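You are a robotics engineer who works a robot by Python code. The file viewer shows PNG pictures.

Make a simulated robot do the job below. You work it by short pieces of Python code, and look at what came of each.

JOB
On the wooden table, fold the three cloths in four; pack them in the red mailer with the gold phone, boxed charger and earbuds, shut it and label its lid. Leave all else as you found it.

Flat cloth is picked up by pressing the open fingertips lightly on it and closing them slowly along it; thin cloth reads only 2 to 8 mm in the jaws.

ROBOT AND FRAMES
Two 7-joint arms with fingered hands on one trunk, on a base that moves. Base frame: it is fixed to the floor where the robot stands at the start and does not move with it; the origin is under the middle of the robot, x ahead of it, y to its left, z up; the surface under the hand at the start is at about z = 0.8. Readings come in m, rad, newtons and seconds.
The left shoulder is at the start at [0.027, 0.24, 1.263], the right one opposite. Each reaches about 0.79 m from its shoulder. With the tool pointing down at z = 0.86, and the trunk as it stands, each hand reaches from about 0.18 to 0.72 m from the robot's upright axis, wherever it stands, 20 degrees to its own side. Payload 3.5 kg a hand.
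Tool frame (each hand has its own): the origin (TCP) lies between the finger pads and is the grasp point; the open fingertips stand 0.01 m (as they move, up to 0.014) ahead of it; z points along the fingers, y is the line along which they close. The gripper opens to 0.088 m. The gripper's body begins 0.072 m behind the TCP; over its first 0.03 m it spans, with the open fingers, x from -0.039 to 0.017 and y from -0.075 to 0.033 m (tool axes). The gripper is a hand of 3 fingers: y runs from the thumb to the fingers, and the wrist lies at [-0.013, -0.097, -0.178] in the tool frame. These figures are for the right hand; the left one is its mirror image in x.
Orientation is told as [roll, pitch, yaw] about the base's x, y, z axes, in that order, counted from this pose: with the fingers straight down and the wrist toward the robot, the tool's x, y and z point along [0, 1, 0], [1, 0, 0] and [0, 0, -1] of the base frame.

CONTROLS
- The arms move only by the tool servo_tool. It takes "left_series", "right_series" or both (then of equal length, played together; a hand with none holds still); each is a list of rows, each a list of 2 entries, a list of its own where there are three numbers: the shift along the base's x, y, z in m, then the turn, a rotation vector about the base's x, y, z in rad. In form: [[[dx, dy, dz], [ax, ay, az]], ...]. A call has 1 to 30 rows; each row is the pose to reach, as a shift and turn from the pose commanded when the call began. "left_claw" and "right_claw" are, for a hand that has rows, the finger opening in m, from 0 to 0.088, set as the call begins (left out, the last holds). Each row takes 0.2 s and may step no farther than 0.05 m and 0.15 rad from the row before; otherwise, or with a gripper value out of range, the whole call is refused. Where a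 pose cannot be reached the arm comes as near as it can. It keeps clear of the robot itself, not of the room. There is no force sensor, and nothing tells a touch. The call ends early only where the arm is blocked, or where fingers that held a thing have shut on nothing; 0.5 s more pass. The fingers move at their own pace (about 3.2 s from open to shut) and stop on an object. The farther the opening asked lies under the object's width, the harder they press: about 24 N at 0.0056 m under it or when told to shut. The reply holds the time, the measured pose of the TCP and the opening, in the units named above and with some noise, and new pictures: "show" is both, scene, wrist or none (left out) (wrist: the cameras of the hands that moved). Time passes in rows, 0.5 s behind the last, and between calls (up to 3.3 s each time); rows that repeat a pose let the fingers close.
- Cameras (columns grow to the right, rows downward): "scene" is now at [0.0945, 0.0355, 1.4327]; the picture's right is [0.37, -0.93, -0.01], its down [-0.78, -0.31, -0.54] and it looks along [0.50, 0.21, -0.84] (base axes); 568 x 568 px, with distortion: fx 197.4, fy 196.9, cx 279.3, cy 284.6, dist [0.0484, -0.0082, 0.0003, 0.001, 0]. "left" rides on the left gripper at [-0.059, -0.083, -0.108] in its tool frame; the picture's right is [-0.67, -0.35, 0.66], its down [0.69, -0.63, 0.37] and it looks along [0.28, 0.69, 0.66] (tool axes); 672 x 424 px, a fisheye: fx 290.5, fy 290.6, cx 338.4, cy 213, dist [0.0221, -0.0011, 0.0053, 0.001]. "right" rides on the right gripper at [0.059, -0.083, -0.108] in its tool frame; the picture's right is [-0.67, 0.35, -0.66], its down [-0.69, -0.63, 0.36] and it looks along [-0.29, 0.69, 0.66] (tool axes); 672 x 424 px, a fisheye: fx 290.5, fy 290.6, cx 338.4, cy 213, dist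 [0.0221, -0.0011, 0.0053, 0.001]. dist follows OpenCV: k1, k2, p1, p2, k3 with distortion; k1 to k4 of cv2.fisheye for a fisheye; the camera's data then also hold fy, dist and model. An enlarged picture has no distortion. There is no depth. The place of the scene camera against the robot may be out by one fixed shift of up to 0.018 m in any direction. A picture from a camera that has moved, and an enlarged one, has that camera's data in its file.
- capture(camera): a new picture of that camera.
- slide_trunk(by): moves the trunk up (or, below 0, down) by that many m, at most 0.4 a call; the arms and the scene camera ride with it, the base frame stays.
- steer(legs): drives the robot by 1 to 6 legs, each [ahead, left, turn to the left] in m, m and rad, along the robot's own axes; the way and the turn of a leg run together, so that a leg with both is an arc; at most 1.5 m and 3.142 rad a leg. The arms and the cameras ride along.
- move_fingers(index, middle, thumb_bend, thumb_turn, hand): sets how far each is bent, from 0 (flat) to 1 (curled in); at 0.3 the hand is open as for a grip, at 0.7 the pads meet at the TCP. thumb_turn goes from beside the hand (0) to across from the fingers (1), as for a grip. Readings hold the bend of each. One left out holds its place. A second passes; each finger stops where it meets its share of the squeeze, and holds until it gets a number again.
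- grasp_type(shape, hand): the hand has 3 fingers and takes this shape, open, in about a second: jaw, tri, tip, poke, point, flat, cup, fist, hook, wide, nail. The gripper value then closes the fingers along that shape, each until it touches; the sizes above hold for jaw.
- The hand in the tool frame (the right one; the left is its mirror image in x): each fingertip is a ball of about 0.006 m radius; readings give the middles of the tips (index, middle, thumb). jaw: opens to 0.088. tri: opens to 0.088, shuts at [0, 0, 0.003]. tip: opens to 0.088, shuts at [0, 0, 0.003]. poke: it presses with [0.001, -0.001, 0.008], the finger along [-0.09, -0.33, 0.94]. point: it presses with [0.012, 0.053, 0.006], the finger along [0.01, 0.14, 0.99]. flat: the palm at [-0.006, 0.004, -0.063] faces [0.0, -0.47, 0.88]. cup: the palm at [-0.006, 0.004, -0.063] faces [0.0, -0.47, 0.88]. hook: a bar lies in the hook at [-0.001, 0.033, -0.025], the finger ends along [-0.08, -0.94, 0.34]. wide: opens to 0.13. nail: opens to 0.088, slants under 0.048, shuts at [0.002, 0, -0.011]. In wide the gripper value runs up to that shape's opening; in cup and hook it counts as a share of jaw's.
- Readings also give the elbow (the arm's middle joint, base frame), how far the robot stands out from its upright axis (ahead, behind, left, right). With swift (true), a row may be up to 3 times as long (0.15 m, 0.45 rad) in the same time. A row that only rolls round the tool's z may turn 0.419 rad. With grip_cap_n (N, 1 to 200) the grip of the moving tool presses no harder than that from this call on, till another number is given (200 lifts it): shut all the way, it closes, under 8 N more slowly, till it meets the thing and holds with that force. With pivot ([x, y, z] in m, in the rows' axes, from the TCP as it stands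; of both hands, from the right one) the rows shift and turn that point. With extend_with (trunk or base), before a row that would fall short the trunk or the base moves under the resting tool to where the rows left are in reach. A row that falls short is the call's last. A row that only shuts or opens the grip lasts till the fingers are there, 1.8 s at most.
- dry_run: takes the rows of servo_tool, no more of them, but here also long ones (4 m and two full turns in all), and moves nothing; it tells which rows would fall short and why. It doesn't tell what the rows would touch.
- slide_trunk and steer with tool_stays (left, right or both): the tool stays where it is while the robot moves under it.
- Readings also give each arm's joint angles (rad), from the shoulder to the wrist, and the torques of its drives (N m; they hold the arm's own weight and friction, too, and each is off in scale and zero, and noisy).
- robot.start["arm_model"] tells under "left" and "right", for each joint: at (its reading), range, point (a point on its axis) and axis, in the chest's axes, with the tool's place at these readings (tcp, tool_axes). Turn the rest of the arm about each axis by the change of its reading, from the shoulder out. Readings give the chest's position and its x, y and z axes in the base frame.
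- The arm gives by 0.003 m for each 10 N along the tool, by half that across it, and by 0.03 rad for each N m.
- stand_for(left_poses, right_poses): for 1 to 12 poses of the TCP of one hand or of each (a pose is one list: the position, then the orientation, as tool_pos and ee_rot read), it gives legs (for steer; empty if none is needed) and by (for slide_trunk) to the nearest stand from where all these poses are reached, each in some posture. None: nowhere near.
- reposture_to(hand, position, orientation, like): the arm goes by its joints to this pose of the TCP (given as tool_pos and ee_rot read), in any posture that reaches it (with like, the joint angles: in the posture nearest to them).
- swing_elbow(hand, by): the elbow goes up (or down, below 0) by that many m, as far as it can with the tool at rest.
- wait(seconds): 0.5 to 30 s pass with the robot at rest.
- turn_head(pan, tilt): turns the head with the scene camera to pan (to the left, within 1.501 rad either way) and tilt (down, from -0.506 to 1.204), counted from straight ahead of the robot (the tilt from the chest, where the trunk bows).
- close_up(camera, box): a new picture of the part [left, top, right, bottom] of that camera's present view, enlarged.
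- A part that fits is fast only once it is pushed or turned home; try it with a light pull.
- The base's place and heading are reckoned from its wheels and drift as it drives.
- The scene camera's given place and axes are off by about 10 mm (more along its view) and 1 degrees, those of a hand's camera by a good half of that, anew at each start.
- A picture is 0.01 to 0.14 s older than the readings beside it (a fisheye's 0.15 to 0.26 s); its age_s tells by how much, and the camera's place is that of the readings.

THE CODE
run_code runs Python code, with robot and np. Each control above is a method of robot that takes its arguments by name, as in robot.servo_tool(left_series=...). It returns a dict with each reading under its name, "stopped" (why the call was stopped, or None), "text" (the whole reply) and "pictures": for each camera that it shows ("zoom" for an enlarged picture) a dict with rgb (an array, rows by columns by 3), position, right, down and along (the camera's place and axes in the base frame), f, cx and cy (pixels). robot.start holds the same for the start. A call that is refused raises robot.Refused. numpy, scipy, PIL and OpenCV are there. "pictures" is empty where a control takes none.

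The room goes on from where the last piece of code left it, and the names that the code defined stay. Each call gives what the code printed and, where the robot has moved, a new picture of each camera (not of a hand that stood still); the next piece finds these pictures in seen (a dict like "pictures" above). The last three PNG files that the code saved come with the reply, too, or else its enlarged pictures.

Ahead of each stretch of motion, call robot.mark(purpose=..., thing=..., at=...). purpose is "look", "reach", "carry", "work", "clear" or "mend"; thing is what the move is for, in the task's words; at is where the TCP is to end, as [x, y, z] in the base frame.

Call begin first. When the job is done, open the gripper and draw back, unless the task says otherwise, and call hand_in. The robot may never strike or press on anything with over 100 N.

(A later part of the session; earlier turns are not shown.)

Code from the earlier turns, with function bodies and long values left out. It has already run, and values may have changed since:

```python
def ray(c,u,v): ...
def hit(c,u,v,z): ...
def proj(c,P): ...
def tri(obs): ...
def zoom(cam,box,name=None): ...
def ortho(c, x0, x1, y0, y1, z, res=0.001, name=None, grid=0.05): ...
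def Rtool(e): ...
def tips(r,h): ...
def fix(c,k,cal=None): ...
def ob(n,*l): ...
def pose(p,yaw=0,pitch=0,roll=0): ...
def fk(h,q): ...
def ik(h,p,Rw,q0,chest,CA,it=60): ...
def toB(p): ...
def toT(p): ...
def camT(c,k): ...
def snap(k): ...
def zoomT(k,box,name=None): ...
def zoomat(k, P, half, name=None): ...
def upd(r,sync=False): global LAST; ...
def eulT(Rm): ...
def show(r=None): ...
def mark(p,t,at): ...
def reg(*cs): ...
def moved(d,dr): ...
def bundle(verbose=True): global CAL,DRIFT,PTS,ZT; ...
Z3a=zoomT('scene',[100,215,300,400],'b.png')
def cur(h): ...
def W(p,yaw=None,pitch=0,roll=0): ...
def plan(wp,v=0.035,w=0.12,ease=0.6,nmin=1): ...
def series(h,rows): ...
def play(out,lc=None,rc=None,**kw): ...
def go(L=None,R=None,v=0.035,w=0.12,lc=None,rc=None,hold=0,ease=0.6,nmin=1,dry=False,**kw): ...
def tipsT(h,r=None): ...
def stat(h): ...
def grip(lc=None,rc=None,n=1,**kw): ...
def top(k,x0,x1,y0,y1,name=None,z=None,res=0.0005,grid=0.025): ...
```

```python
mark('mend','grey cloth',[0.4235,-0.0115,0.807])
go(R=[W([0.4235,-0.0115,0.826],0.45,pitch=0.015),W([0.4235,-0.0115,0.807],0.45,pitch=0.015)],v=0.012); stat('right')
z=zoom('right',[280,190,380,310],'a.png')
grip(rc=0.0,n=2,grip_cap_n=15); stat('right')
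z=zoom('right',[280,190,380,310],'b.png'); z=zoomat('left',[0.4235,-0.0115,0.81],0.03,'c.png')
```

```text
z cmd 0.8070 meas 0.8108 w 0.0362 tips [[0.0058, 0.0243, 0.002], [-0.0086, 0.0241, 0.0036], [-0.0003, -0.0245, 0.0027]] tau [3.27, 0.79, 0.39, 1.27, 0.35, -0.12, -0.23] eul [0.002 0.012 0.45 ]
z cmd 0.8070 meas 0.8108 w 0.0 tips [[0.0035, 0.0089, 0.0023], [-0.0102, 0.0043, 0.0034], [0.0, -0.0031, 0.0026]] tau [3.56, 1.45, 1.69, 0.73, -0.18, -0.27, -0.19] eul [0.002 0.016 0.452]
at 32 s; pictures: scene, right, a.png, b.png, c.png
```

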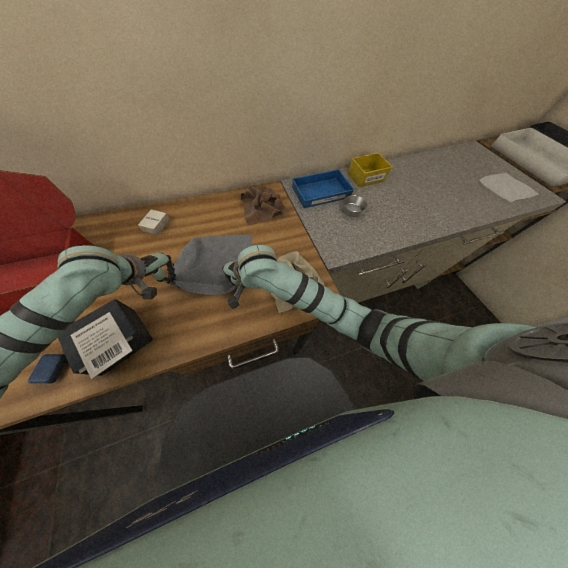

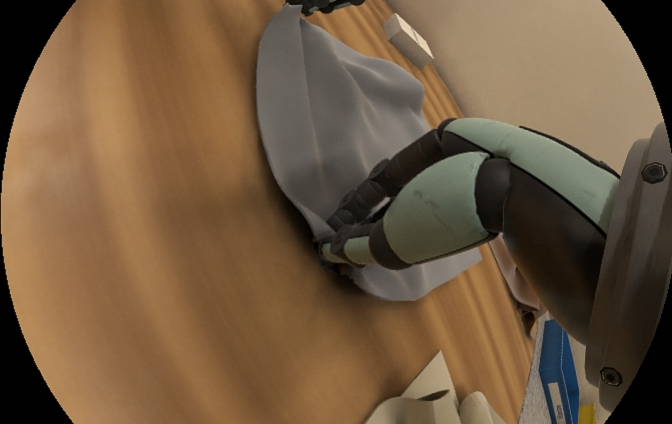

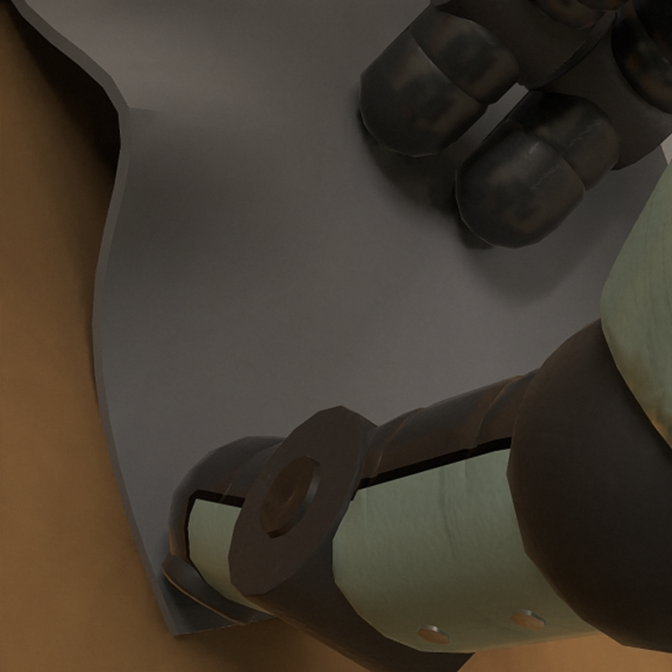

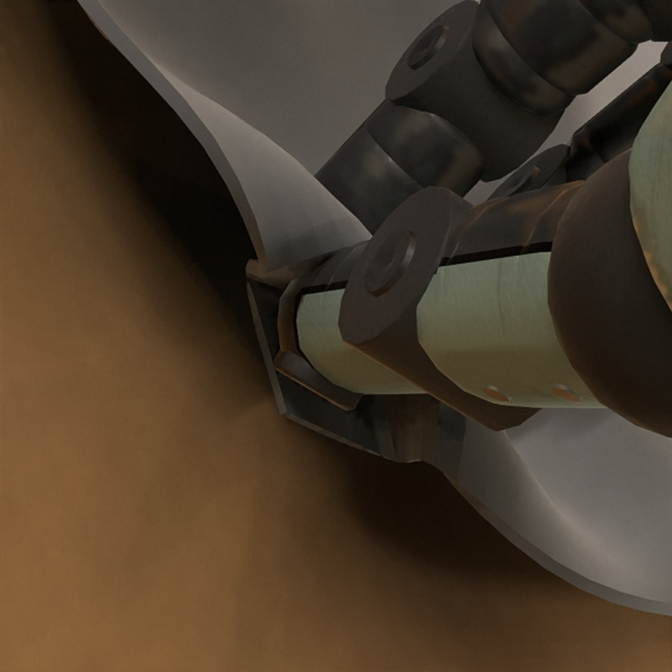

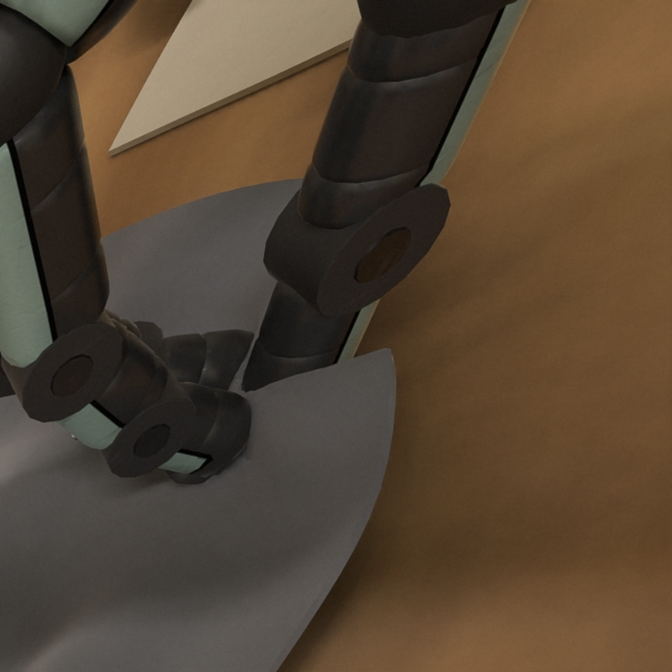

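```python
print('dispenser',[hit(Z3a,u,v,z) for u,v,z in [(124,319,0.88),(203,418,0.801),(163,345,0.801),(171,396,0.877)]])
mark('work','grey cloth',[0.46,0.155,1.06])
Lw=[W([0.488,0.157,0.87],-0.55),W([0.48,0.156,0.97],-0.55),W([0.46,0.155,1.055],-0.55)]
Rw=[W([0.44,-0.02,0.855],0.5),W([0.47,-0.034,0.97],0.6),W([0.46,-0.037,1.055],0.65)]
t=go(Lw,Rw,v=0.03,dry=True)
if 'every row' in t:
    go(Lw,Rw,v=0.03,hold=1); show(); stat('left'); stat('right')
    z=zoomat('scene',[0.46,0.06,0.95],0.15,'a.png')
```

```text
dispenser [array([0.4355, 0.2613, 0.88  ]), array([0.341 , 0.2244, 0.801 ]), array([0.4378, 0.2615, 0.801 ]), array([0.3417, 0.221 , 0.877 ])]
10 rows: every row is in reach
left fingertips at the last pose, as now bent (base frame): [[0.516, -0.123, 1.053], [0.523, -0.113, 1.052], [0.509, -0.114, 1.053]]
right fingertips at the last pose, as now bent (base frame): [[0.541, -0.301, 1.053], [0.547, -0.315, 1.052], [0.535, -0.312, 1.052]]
t 35.0 stopped None chest [0.0021 0.0097 1.1722]
left T [0.46   0.1538 1.056 ] cmd [0.46  0.155 1.055] eul [-0.005 -0.007 -0.552] w 0.0 elbow [0.269 0.456 1.124] 
   q [1.068, 1.049, -0.572, 2.157, 1.716, -1.742, 1.175] tau [9.54, 6.41, 4.78, -0.21, -0.29, -0.25, -0.16]
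right T [ 0.4605 -0.0379  1.0554] cmd [ 0.46  -0.037  1.055] eul [0.005 0.002 0.647] w 0.0 elbow [ 0.309 -0.281  1.02 ] 
   q [1.018, 0.37, -0.353, 2.028, 1.698, -2.428, 1.335] tau [8.11, 2.8, 3.7, 1.34, -0.27, -0.12, -0.17]
z cmd 1.0550 meas 1.0560 w 0.0 tips [[-0.0054, 0.0, 0.0031], [0.0068, 0.0029, 0.0046], [0.0004, -0.0106, 0.0034]] tau [9.54, 6.41, 4.78, -0.21, -0.29, -0.25, -0.16] eul [-0.005 -0.007 -0.552]
z cmd 1.0550 meas 1.0554 w 0.0 tips [[0.0034, 0.0089, 0.0031], [-0.0103, 0.004, 0.0039], [0.0008, -0.0027, 0.0033]] tau [8.11, 2.8, 3.7, 1.34, -0.27, -0.12, -0.17] eul [0.005 0.002 0.647]
at 35 s; pictures: scene, right, left, a.png
```

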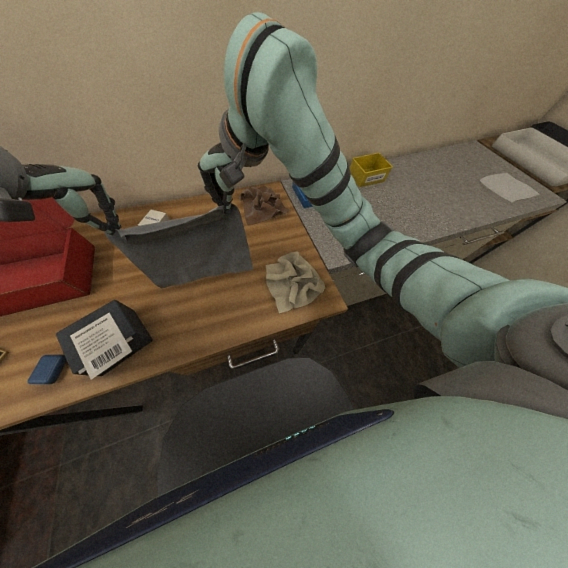

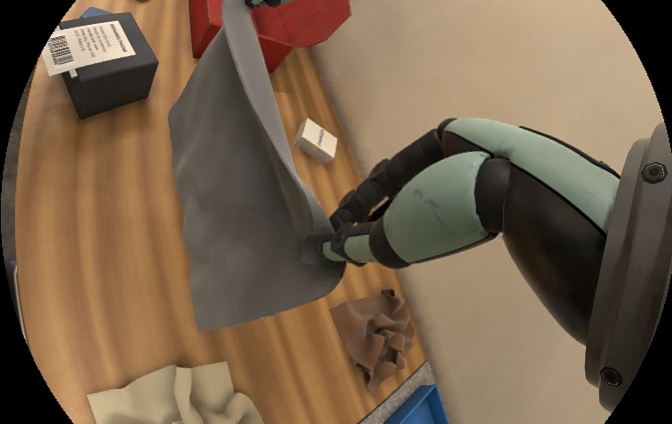

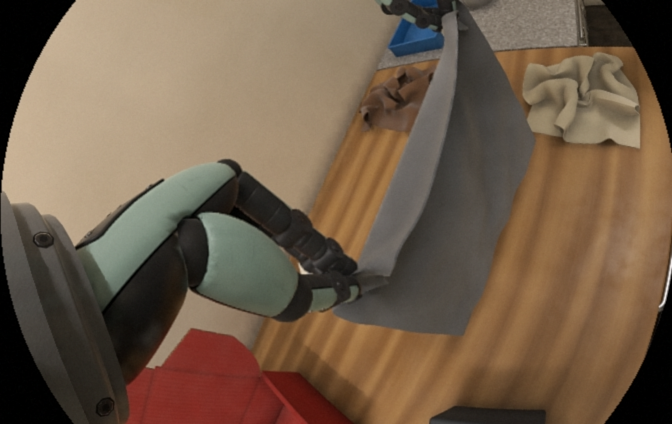

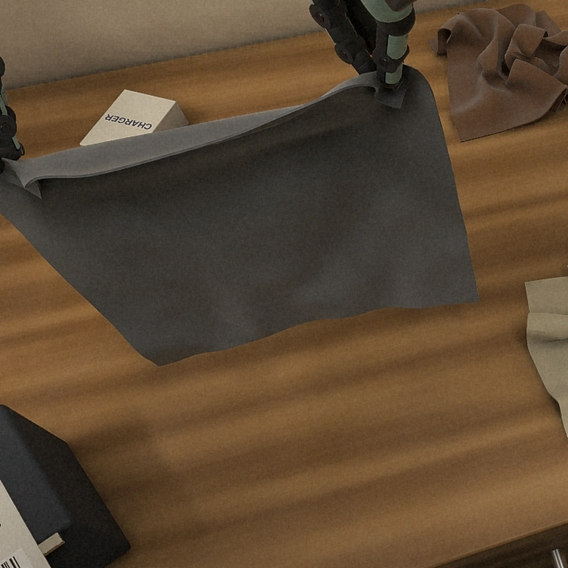

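```python
cl=camT(seen['left'],'left'); cr=camT(seen['right'],'right')
print(tri([(z,160,365),(cr,169,114),(cl,463,333)])); print(tri([(z,478,301),(cr,198,331),(cl,535,140)]))
z=zoom('left',[320,220,420,340],'a.png'); z=zoom('right',[280,190,380,310],'b.png')
```

```text
(array([0.4447, 0.1719, 0.8705]), [0.008374658625179242, 0.006475538363671497, 0.002457703951389437])
(array([ 0.4383, -0.0646,  0.8451]), [0.001420864451149921, 0.00027896331309452813, 0.0016749551017358234])
at 37 s; pictures: a.png, b.png
```

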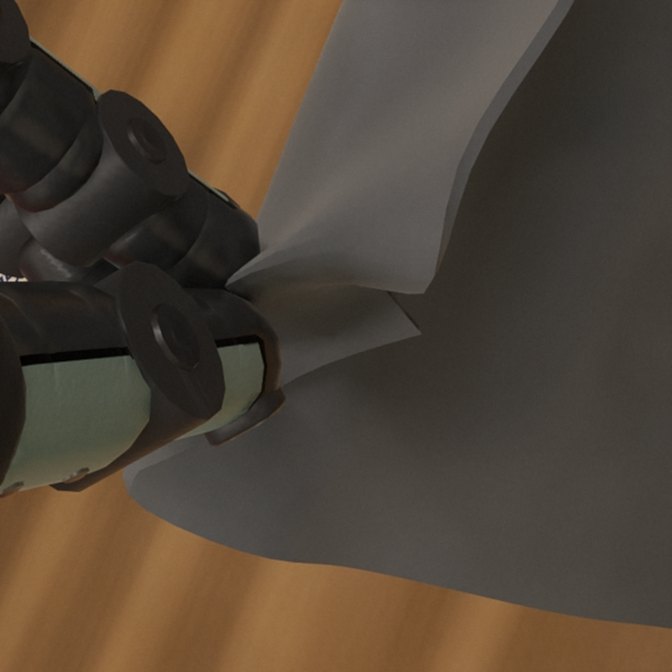

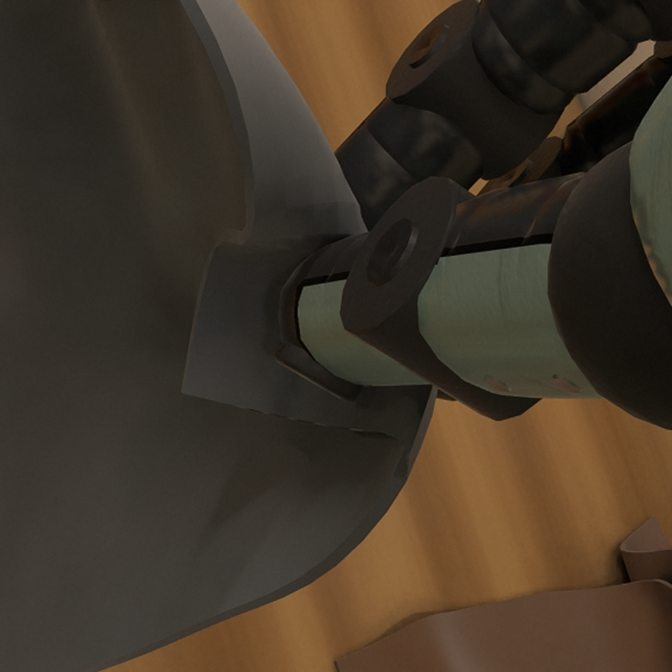

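```python
mark('work','grey cloth',[0.62,0.157,0.882])
path=[(0.485,1.012),(0.53,0.96),(0.578,0.92),(0.622,0.882)]
Lw=[W([x,0.157,z_],-0.55) for x,z_ in path]; Rw=[W([x,-0.038,z_],0.6) for x,z_ in path]
t=go(Lw,Rw,v=0.022,dry=True)
if 'every row' in t:
    go(Lw,Rw,v=0.022); show()
    top('scene',0.40,0.70,-0.12,0.24,'a.png'); top('left',0.40,0.70,-0.12,0.24,'b.png'); top('right',0.40,0.70,-0.12,0.24,'c.png')
```

```text
13 rows: every row is in reach
left fingertips at the last pose, as now bent (base frame): [[0.677, -0.105, 0.88], [0.684, -0.095, 0.879], [0.67, -0.096, 0.88]]
right fingertips at the last pose, as now bent (base frame): [[0.703, -0.287, 0.879], [0.708, -0.301, 0.878], [0.695, -0.297, 0.879]]
t 40.5 stopped None chest [0.0032 0.0096 1.1713]
left T [0.6211 0.1555 0.8816] cmd [0.622 0.157 0.882] eul [-0.007 -0.005 -0.554] w 0.0 elbow [0.296 0.365 1.031] 
   q [0.97, 0.627, -0.637, 1.33, 1.279, -1.274, 0.433] tau [12.28, 7.75, 4.41, 2.46, -0.43, -0.14, -0.16]
right T [ 0.6216 -0.0388  0.8817] cmd [ 0.622 -0.038  0.882] eul [0.007 0.004 0.604] w 0.0 elbow [ 0.299 -0.236  0.996] 
   q [0.979, 0.204, -0.346, 1.187, 0.986, -1.482, 0.365] tau [9.72, 3.71, 3.21, 2.96, -0.4, 0.01, -0.28]
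at 42 s; pictures: scene, right, left, a.png, b.png, c.png
```

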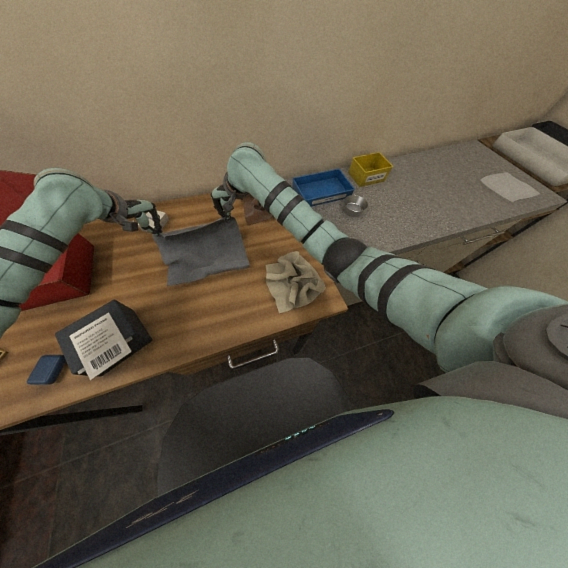

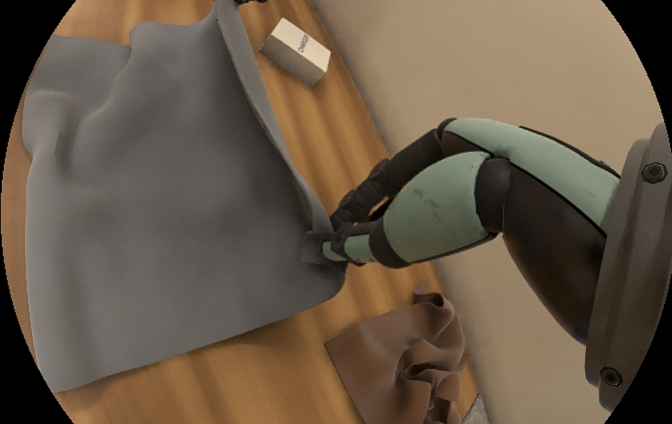

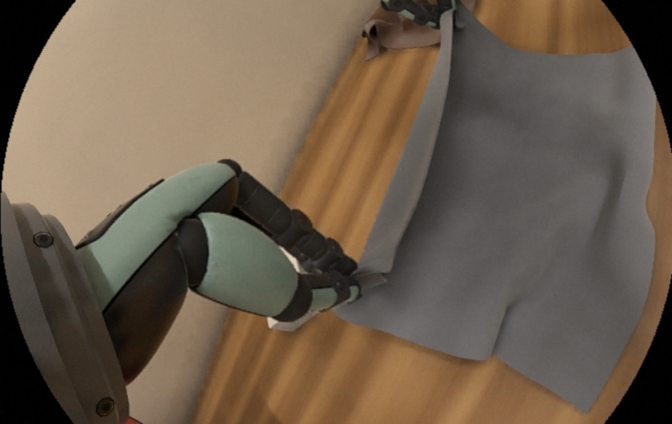

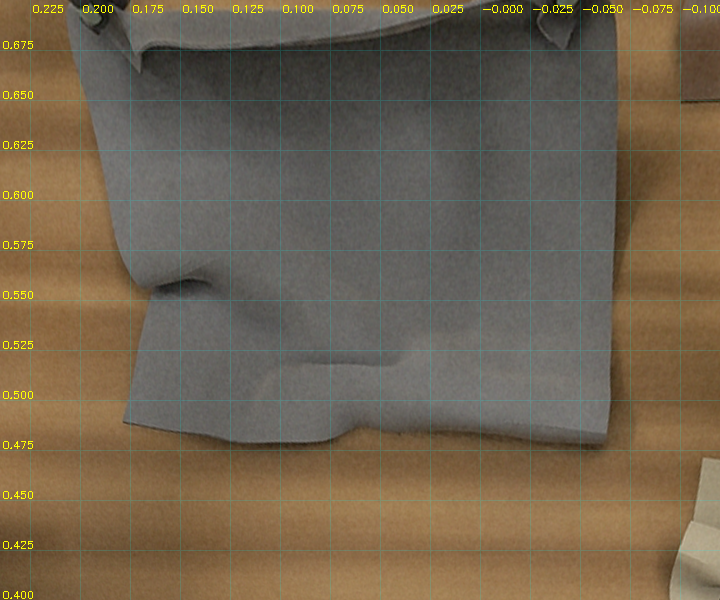

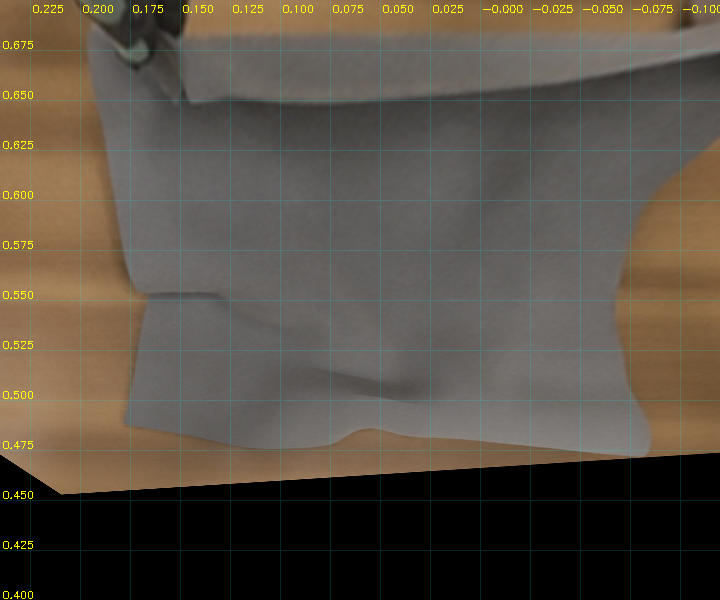

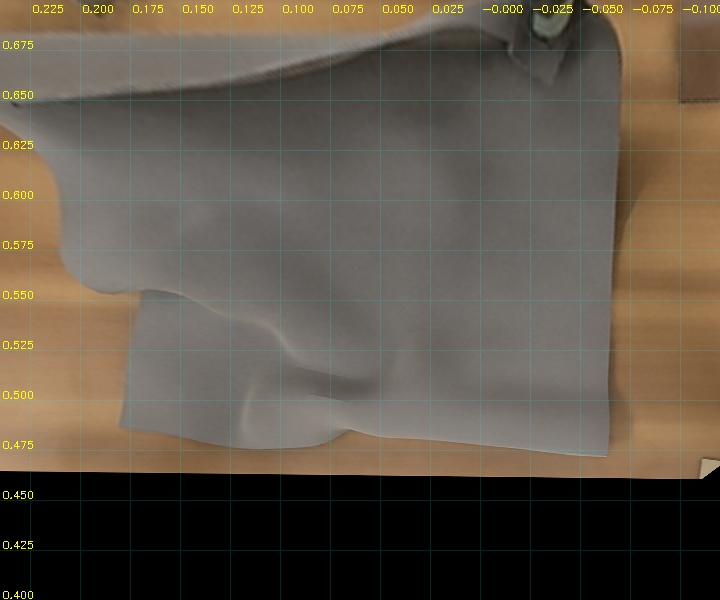

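```python
mark('work','grey cloth',[0.655,0.157,0.872])
Lw=[W([0.657,0.158,0.872],-0.5)]; Rw=[W([0.653,-0.038,0.872],0.55)]
t=go(Lw,Rw,v=0.012,dry=True)
if 'every row' in t:
    go(Lw,Rw,v=0.012); show()
    top('scene',0.44,0.72,-0.12,0.24,'a.png'); z=zoomat('scene',[0.52,-0.05,0.81],0.04,'b.png'); z=zoomat('scene',[0.55,0.16,0.81],0.05,'c.png')
```

```text
4 rows: every row is in reach
left fingertips at the last pose, as now bent (base frame): [[0.712, -0.101, 0.87], [0.718, -0.091, 0.869], [0.704, -0.092, 0.87]]
right fingertips at the last pose, as now bent (base frame): [[0.734, -0.284, 0.869], [0.738, -0.298, 0.868], [0.726, -0.293, 0.869]]
t 42.9 stopped None chest [0.0033 0.0095 1.1713]
left T [0.6563 0.1559 0.8719] cmd [0.657 0.158 0.872] eul [-0.003  0.002 -0.503] w 0.0 elbow [0.313 0.335 1.041] 
   q [1.054, 0.543, -0.642, 1.096, 1.253, -1.206, 0.349] tau [13.27, 7.77, 3.7, 2.53, -0.48, -0.18, -0.17]
right T [ 0.6531 -0.0388  0.8712] cmd [ 0.653 -0.038  0.872] eul [0.002 0.    0.551] w 0.0 elbow [ 0.314 -0.22   1.019] 
   q [1.075, 0.176, -0.347, 0.962, 0.929, -1.332, 0.298] tau [10.65, 4.05, 2.79, 3.04, -0.43, 0.04, -0.23]
at 43 s; pictures: scene, right, left, a.png, b.png, c.png
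```

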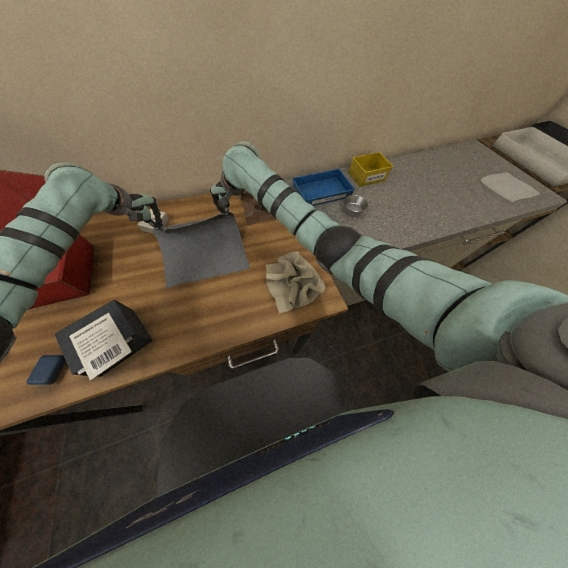

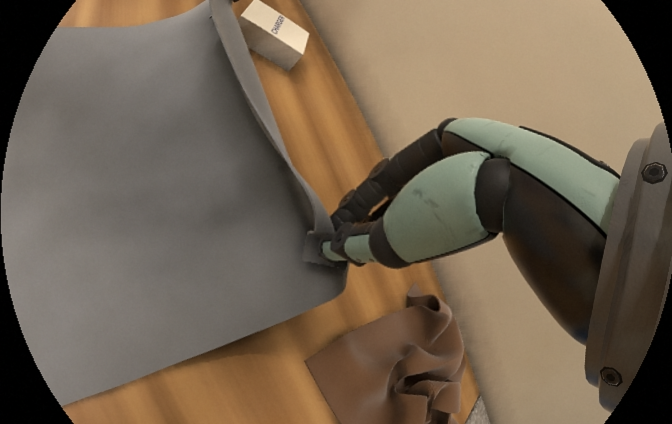

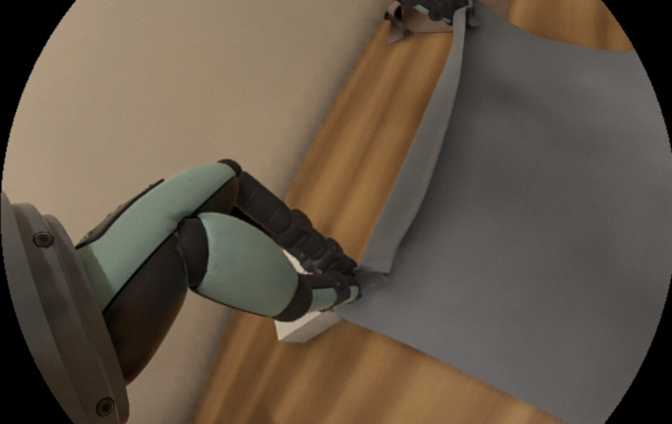

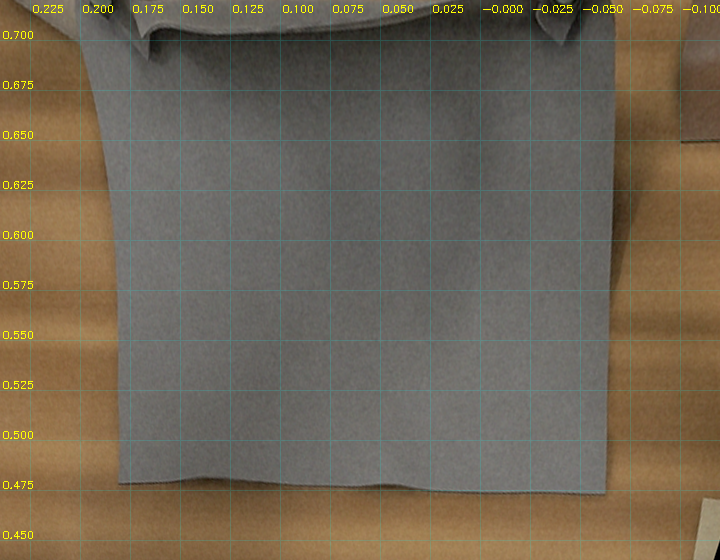

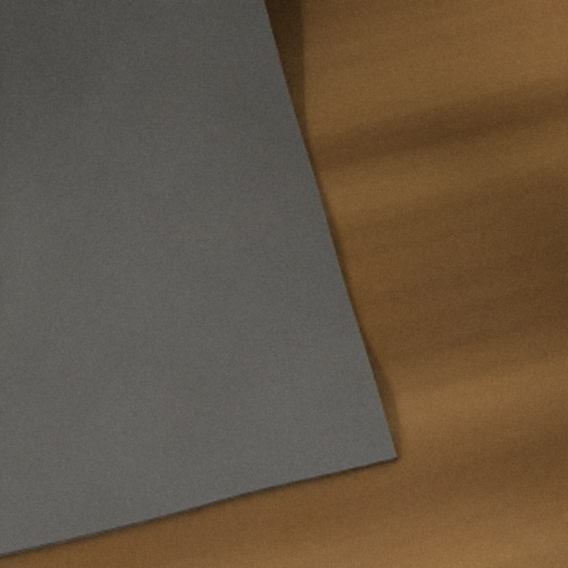

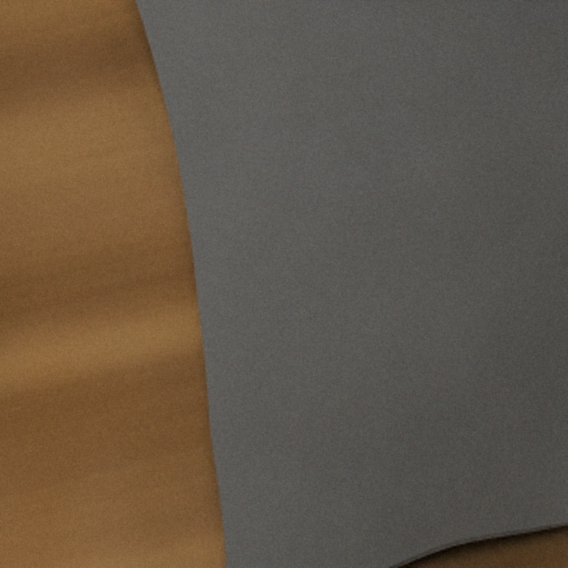

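```python
mark('work','grey cloth',[0.514,0.157,0.82])
path=[(0.625,0.88),(0.585,0.88),(0.548,0.862),(0.524,0.838),(0.515,0.82)]
Lw=[W([x,0.157,z_],-0.55) for x,z_ in path]; Rw=[W([x,-0.038,z_],0.65) for x,z_ in path]
go(Lw,Rw,v=0.018); show()
top('scene',0.42,0.66,-0.12,0.24,'a.png'); top('left',0.42,0.66,-0.12,0.24,'b.png'); top('right',0.42,0.66,-0.12,0.24,'c.png')
```

```text
t 45.5 stopped None chest [0.0008 0.0096 1.172 ]
left T [0.5141 0.1553 0.8211] cmd [0.515 0.157 0.82 ] eul [-0.002 -0.005 -0.552] w 0.0 elbow [0.224 0.411 0.984] 
   q [0.665, 0.724, -0.674, 1.749, 1.07, -1.251, 0.654] tau [9.26, 7.31, 4.12, 2.21, -0.27, -0.53, -0.2]
right T [ 0.5141 -0.0386  0.8216] cmd [ 0.515 -0.038  0.82 ] eul [ 0.    -0.003  0.649] w 0.0 elbow [ 0.219 -0.273  0.925] 
   q [0.63, 0.255, -0.464, 1.627, 0.904, -1.52, 0.482] tau [6.38, 2.39, 2.98, 2.17, -0.28, -0.28, -0.27]
at 46 s; pictures: scene, right, left, a.png, b.png, c.png
```

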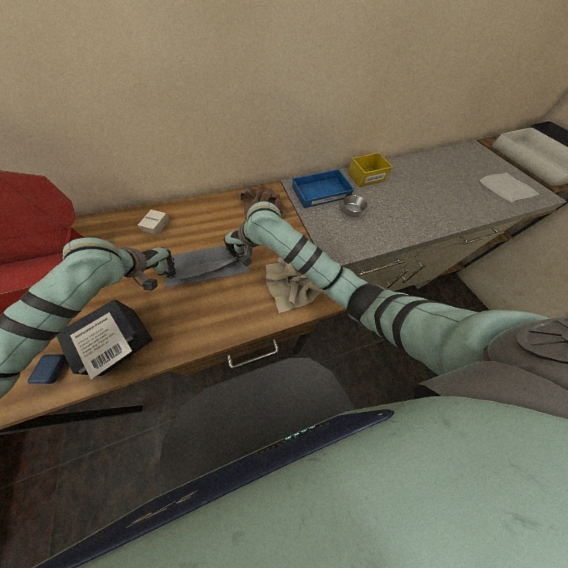

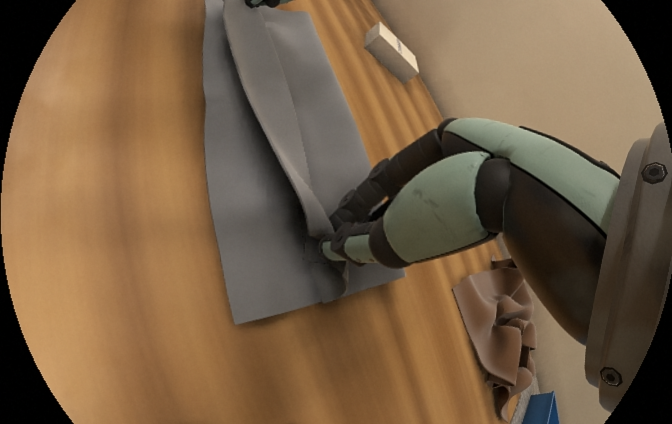

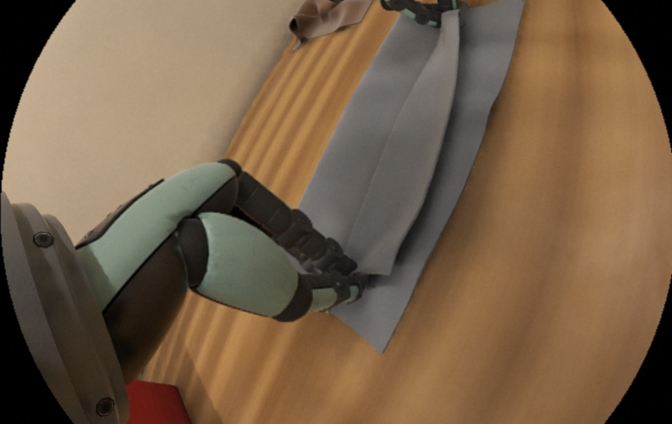

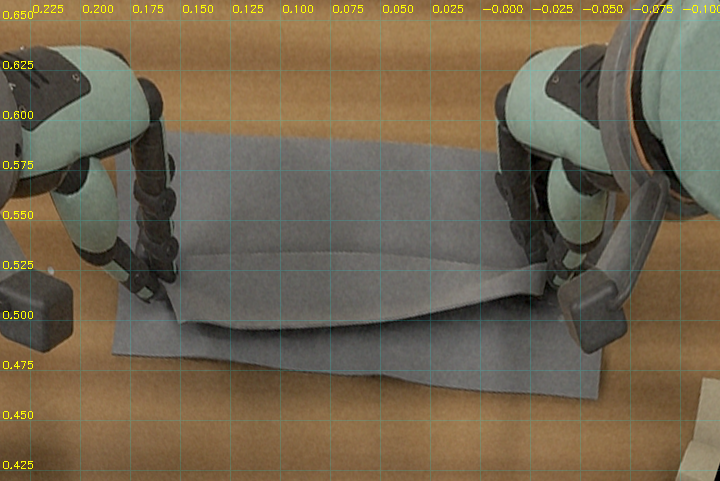

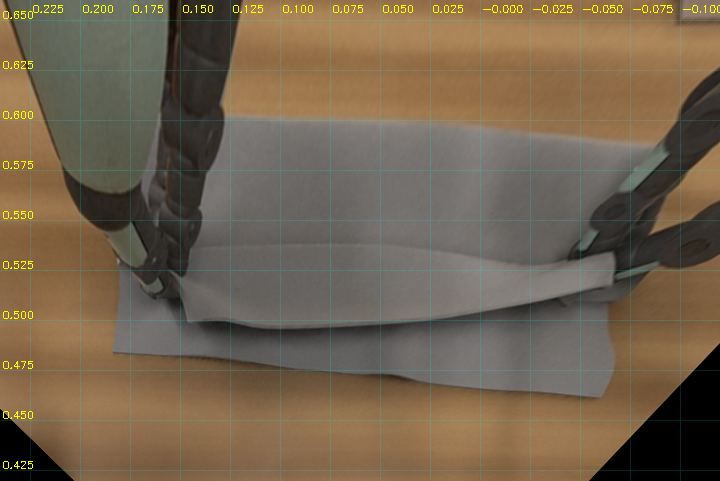

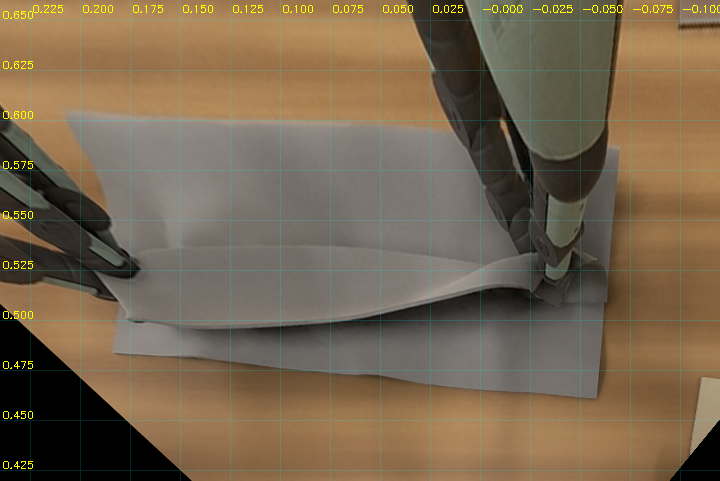

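```python
go([W([0.511,0.159,0.818],-0.6)],[W([0.497,-0.036,0.818],0.65)],v=0.01)
z=zoom('left',[300,220,420,370],'a.png'); z=zoom('right',[230,190,400,350],'b.png')
top('scene',0.42,0.66,-0.12,0.24,'c.png')
```

```text
at 47 s; pictures: scene, right, left, a.png, b.png, c.png
```

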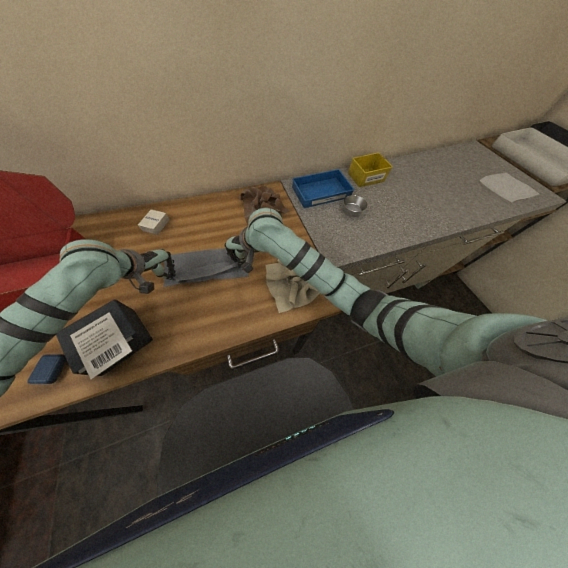

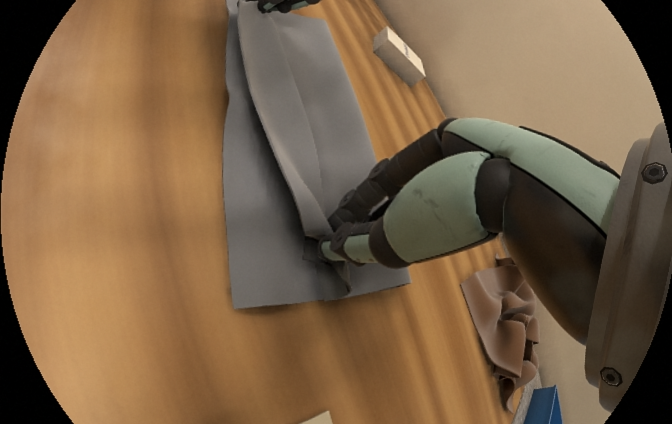

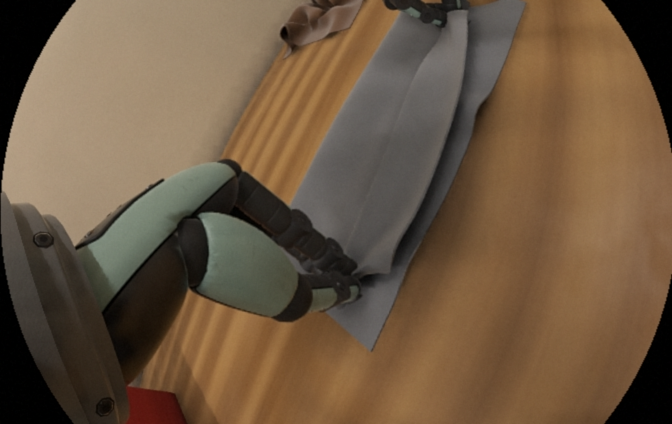

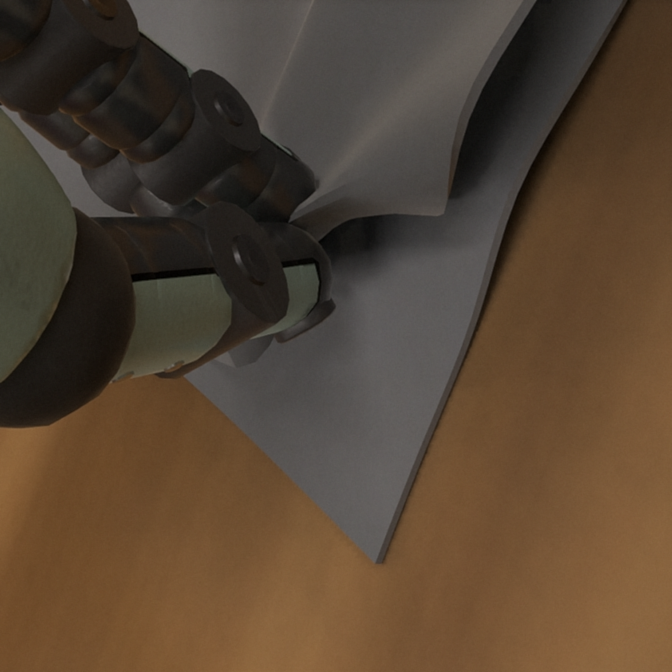

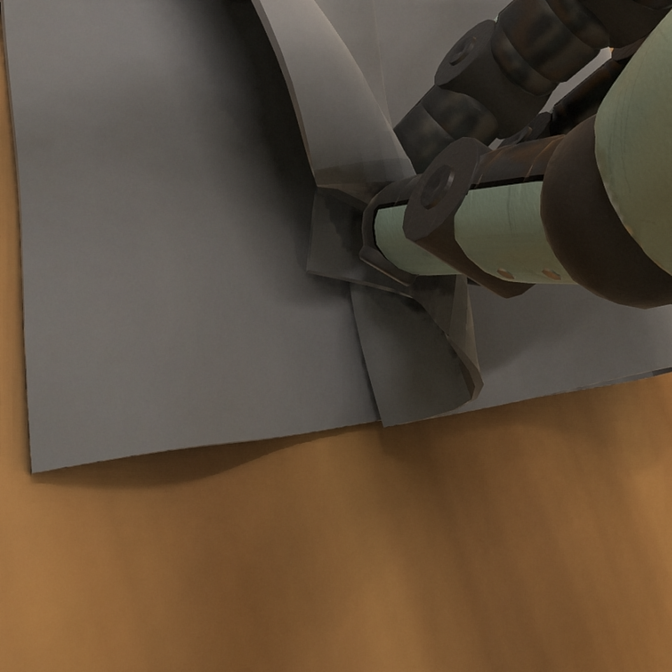

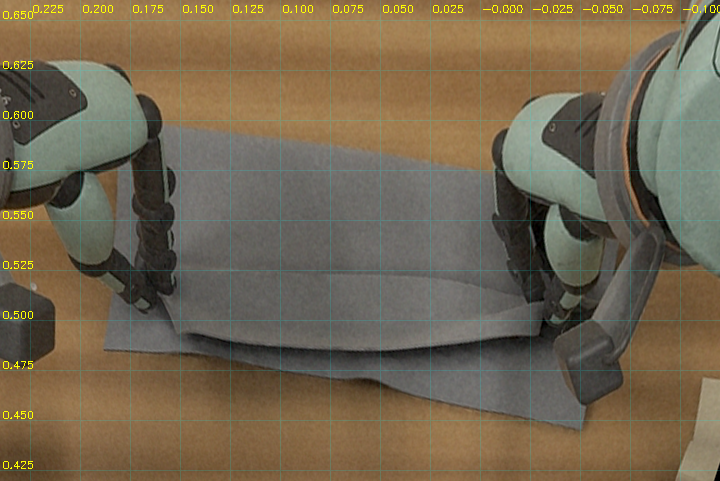

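```python
mark('work','grey cloth',[0.478,-0.033,0.826])
go([W([0.511,0.159,0.834],-0.6,pitch=-0.15),W([0.506,0.161,0.826],-0.6,pitch=-0.35)],[W([0.494,-0.036,0.84],0.6,pitch=-0.15),W([0.477,-0.033,0.828],0.55,pitch=-0.35)],v=0.01,w=0.08)
z=zoom('left',[300,220,420,370],'a.png'); z=zoom('right',[230,190,400,350],'b.png')
top('scene',0.40,0.66,-0.12,0.24,'c.png')
```

```text
at 48 s; pictures: scene, right, left, a.png, b.png, c.png
```

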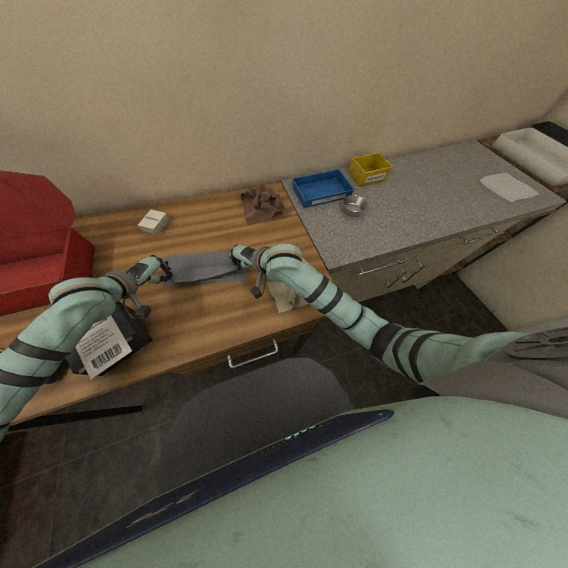

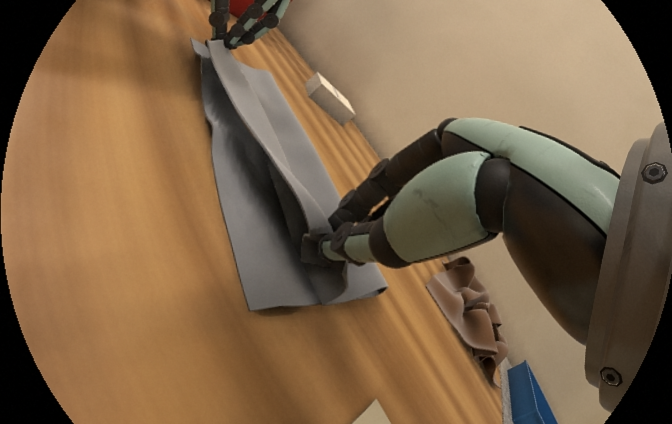

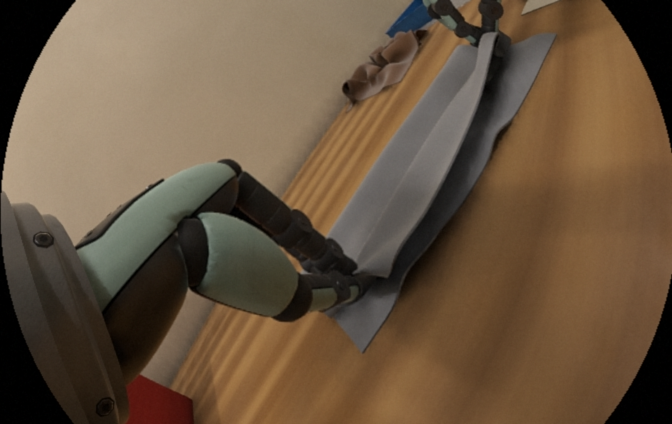

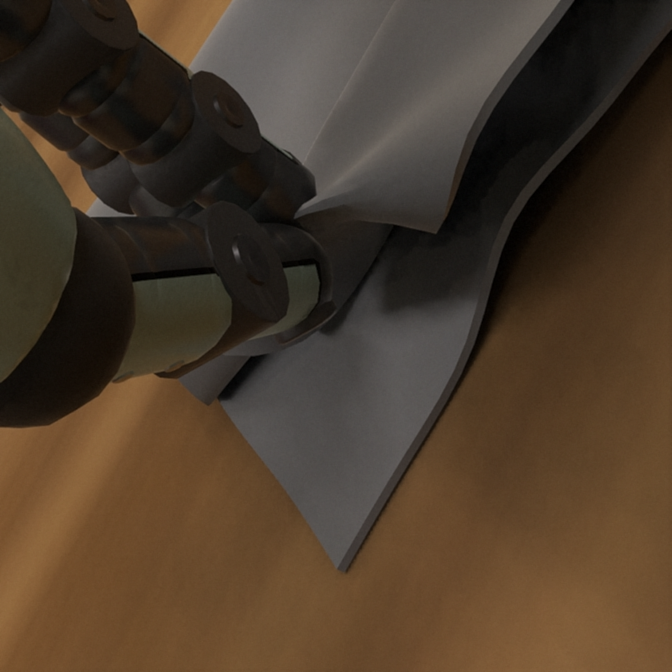

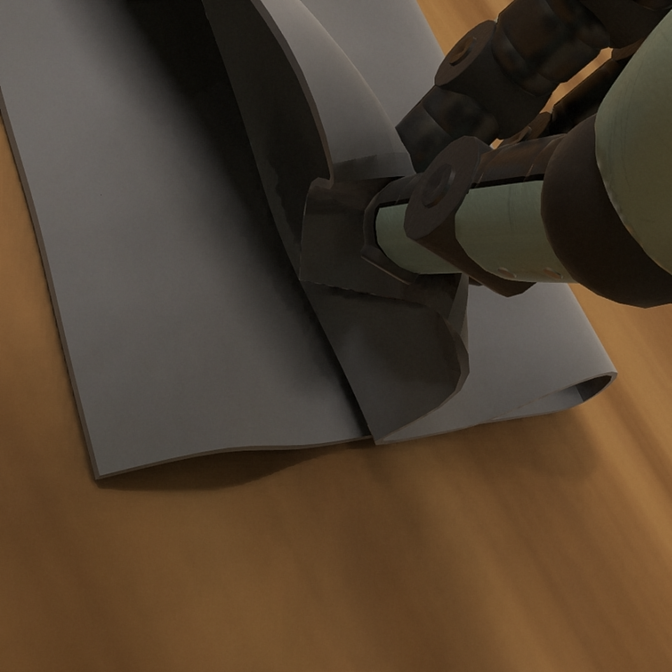

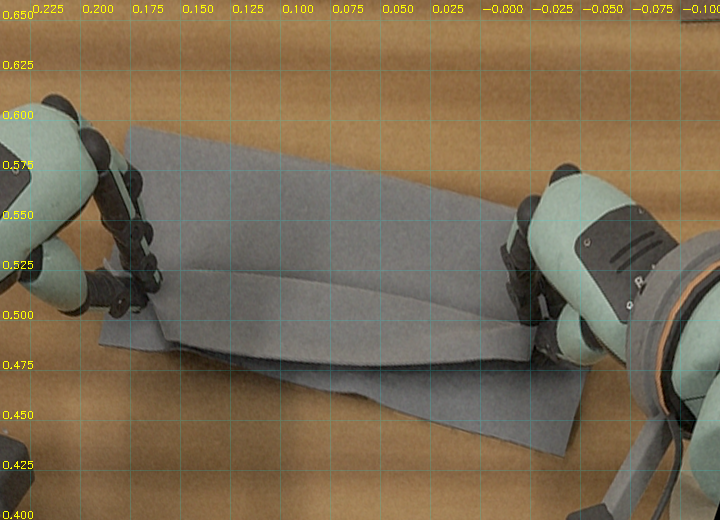

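```python
mark('clear','grey cloth',[0.49,0.17,0.87])
grip(lc=0.035,rc=0.035,n=1)
z=zoom('right',[230,190,400,350],'b.png')
go([W([0.495,0.17,0.865],-0.6,pitch=-0.1)],[W([0.467,-0.045,0.865],0.55,pitch=-0.1)],v=0.02)
top('scene',0.40,0.66,-0.12,0.24,'c.png'); top('right',0.40,0.66,-0.12,0.24,'a.png')
```

```text
at 50 s; pictures: scene, right, left, b.png, c.png, a.png
```

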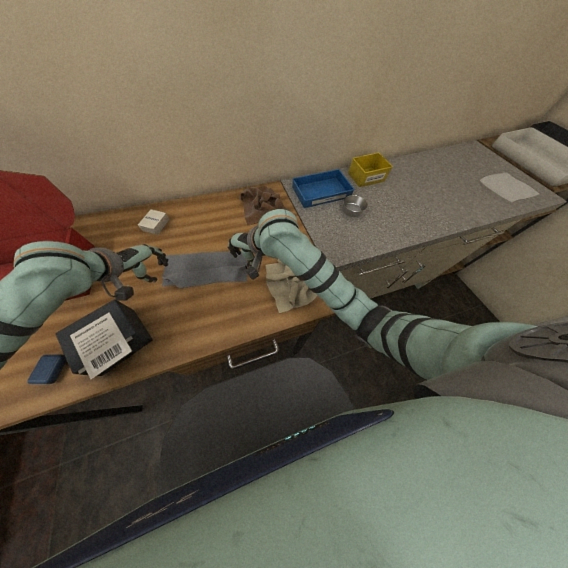

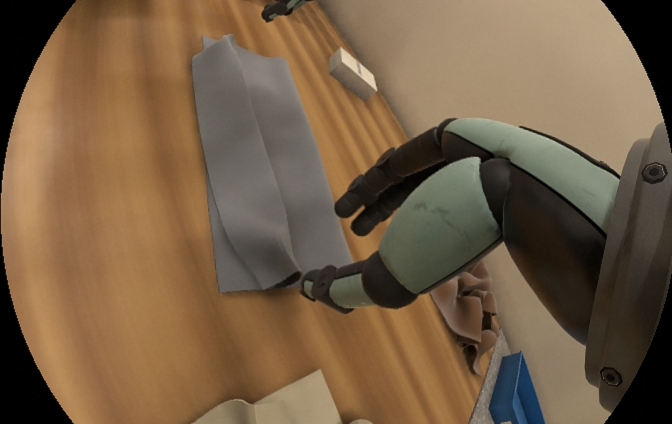

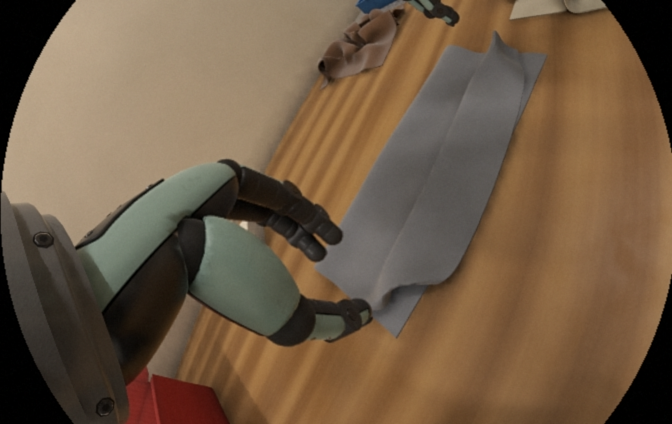

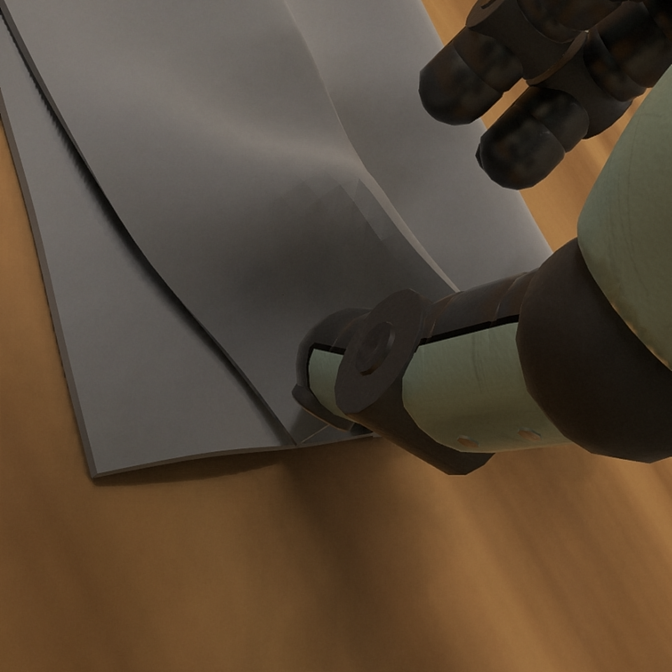

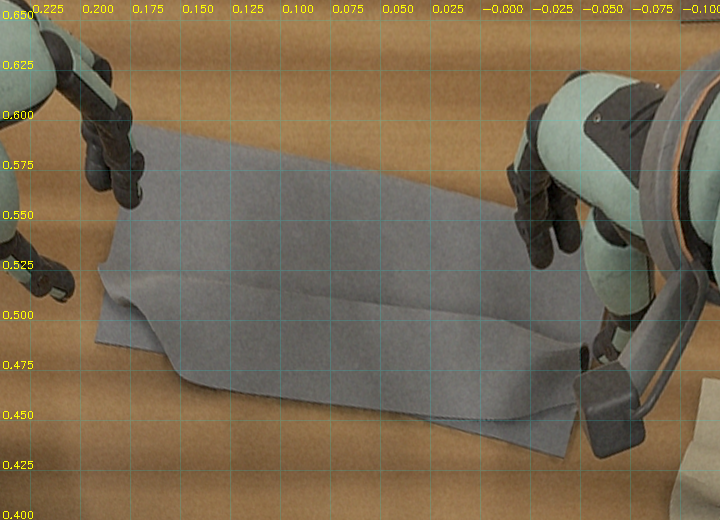

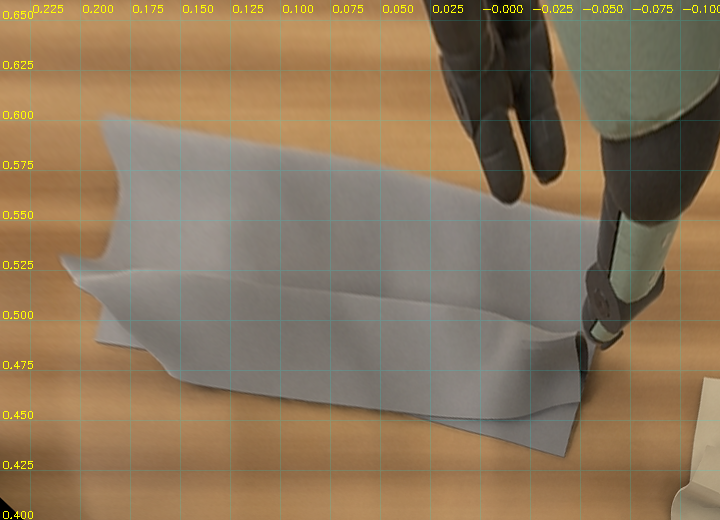

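```python
z=zoom('left',[330,220,480,350],'a.png'); z=zoom('right',[200,200,370,320],'b.png'); z=zoomat('scene',[0.5,0.165,0.81],0.04,'c.png')
```

```text
at 50 s; pictures: a.png, b.png, c.png
```

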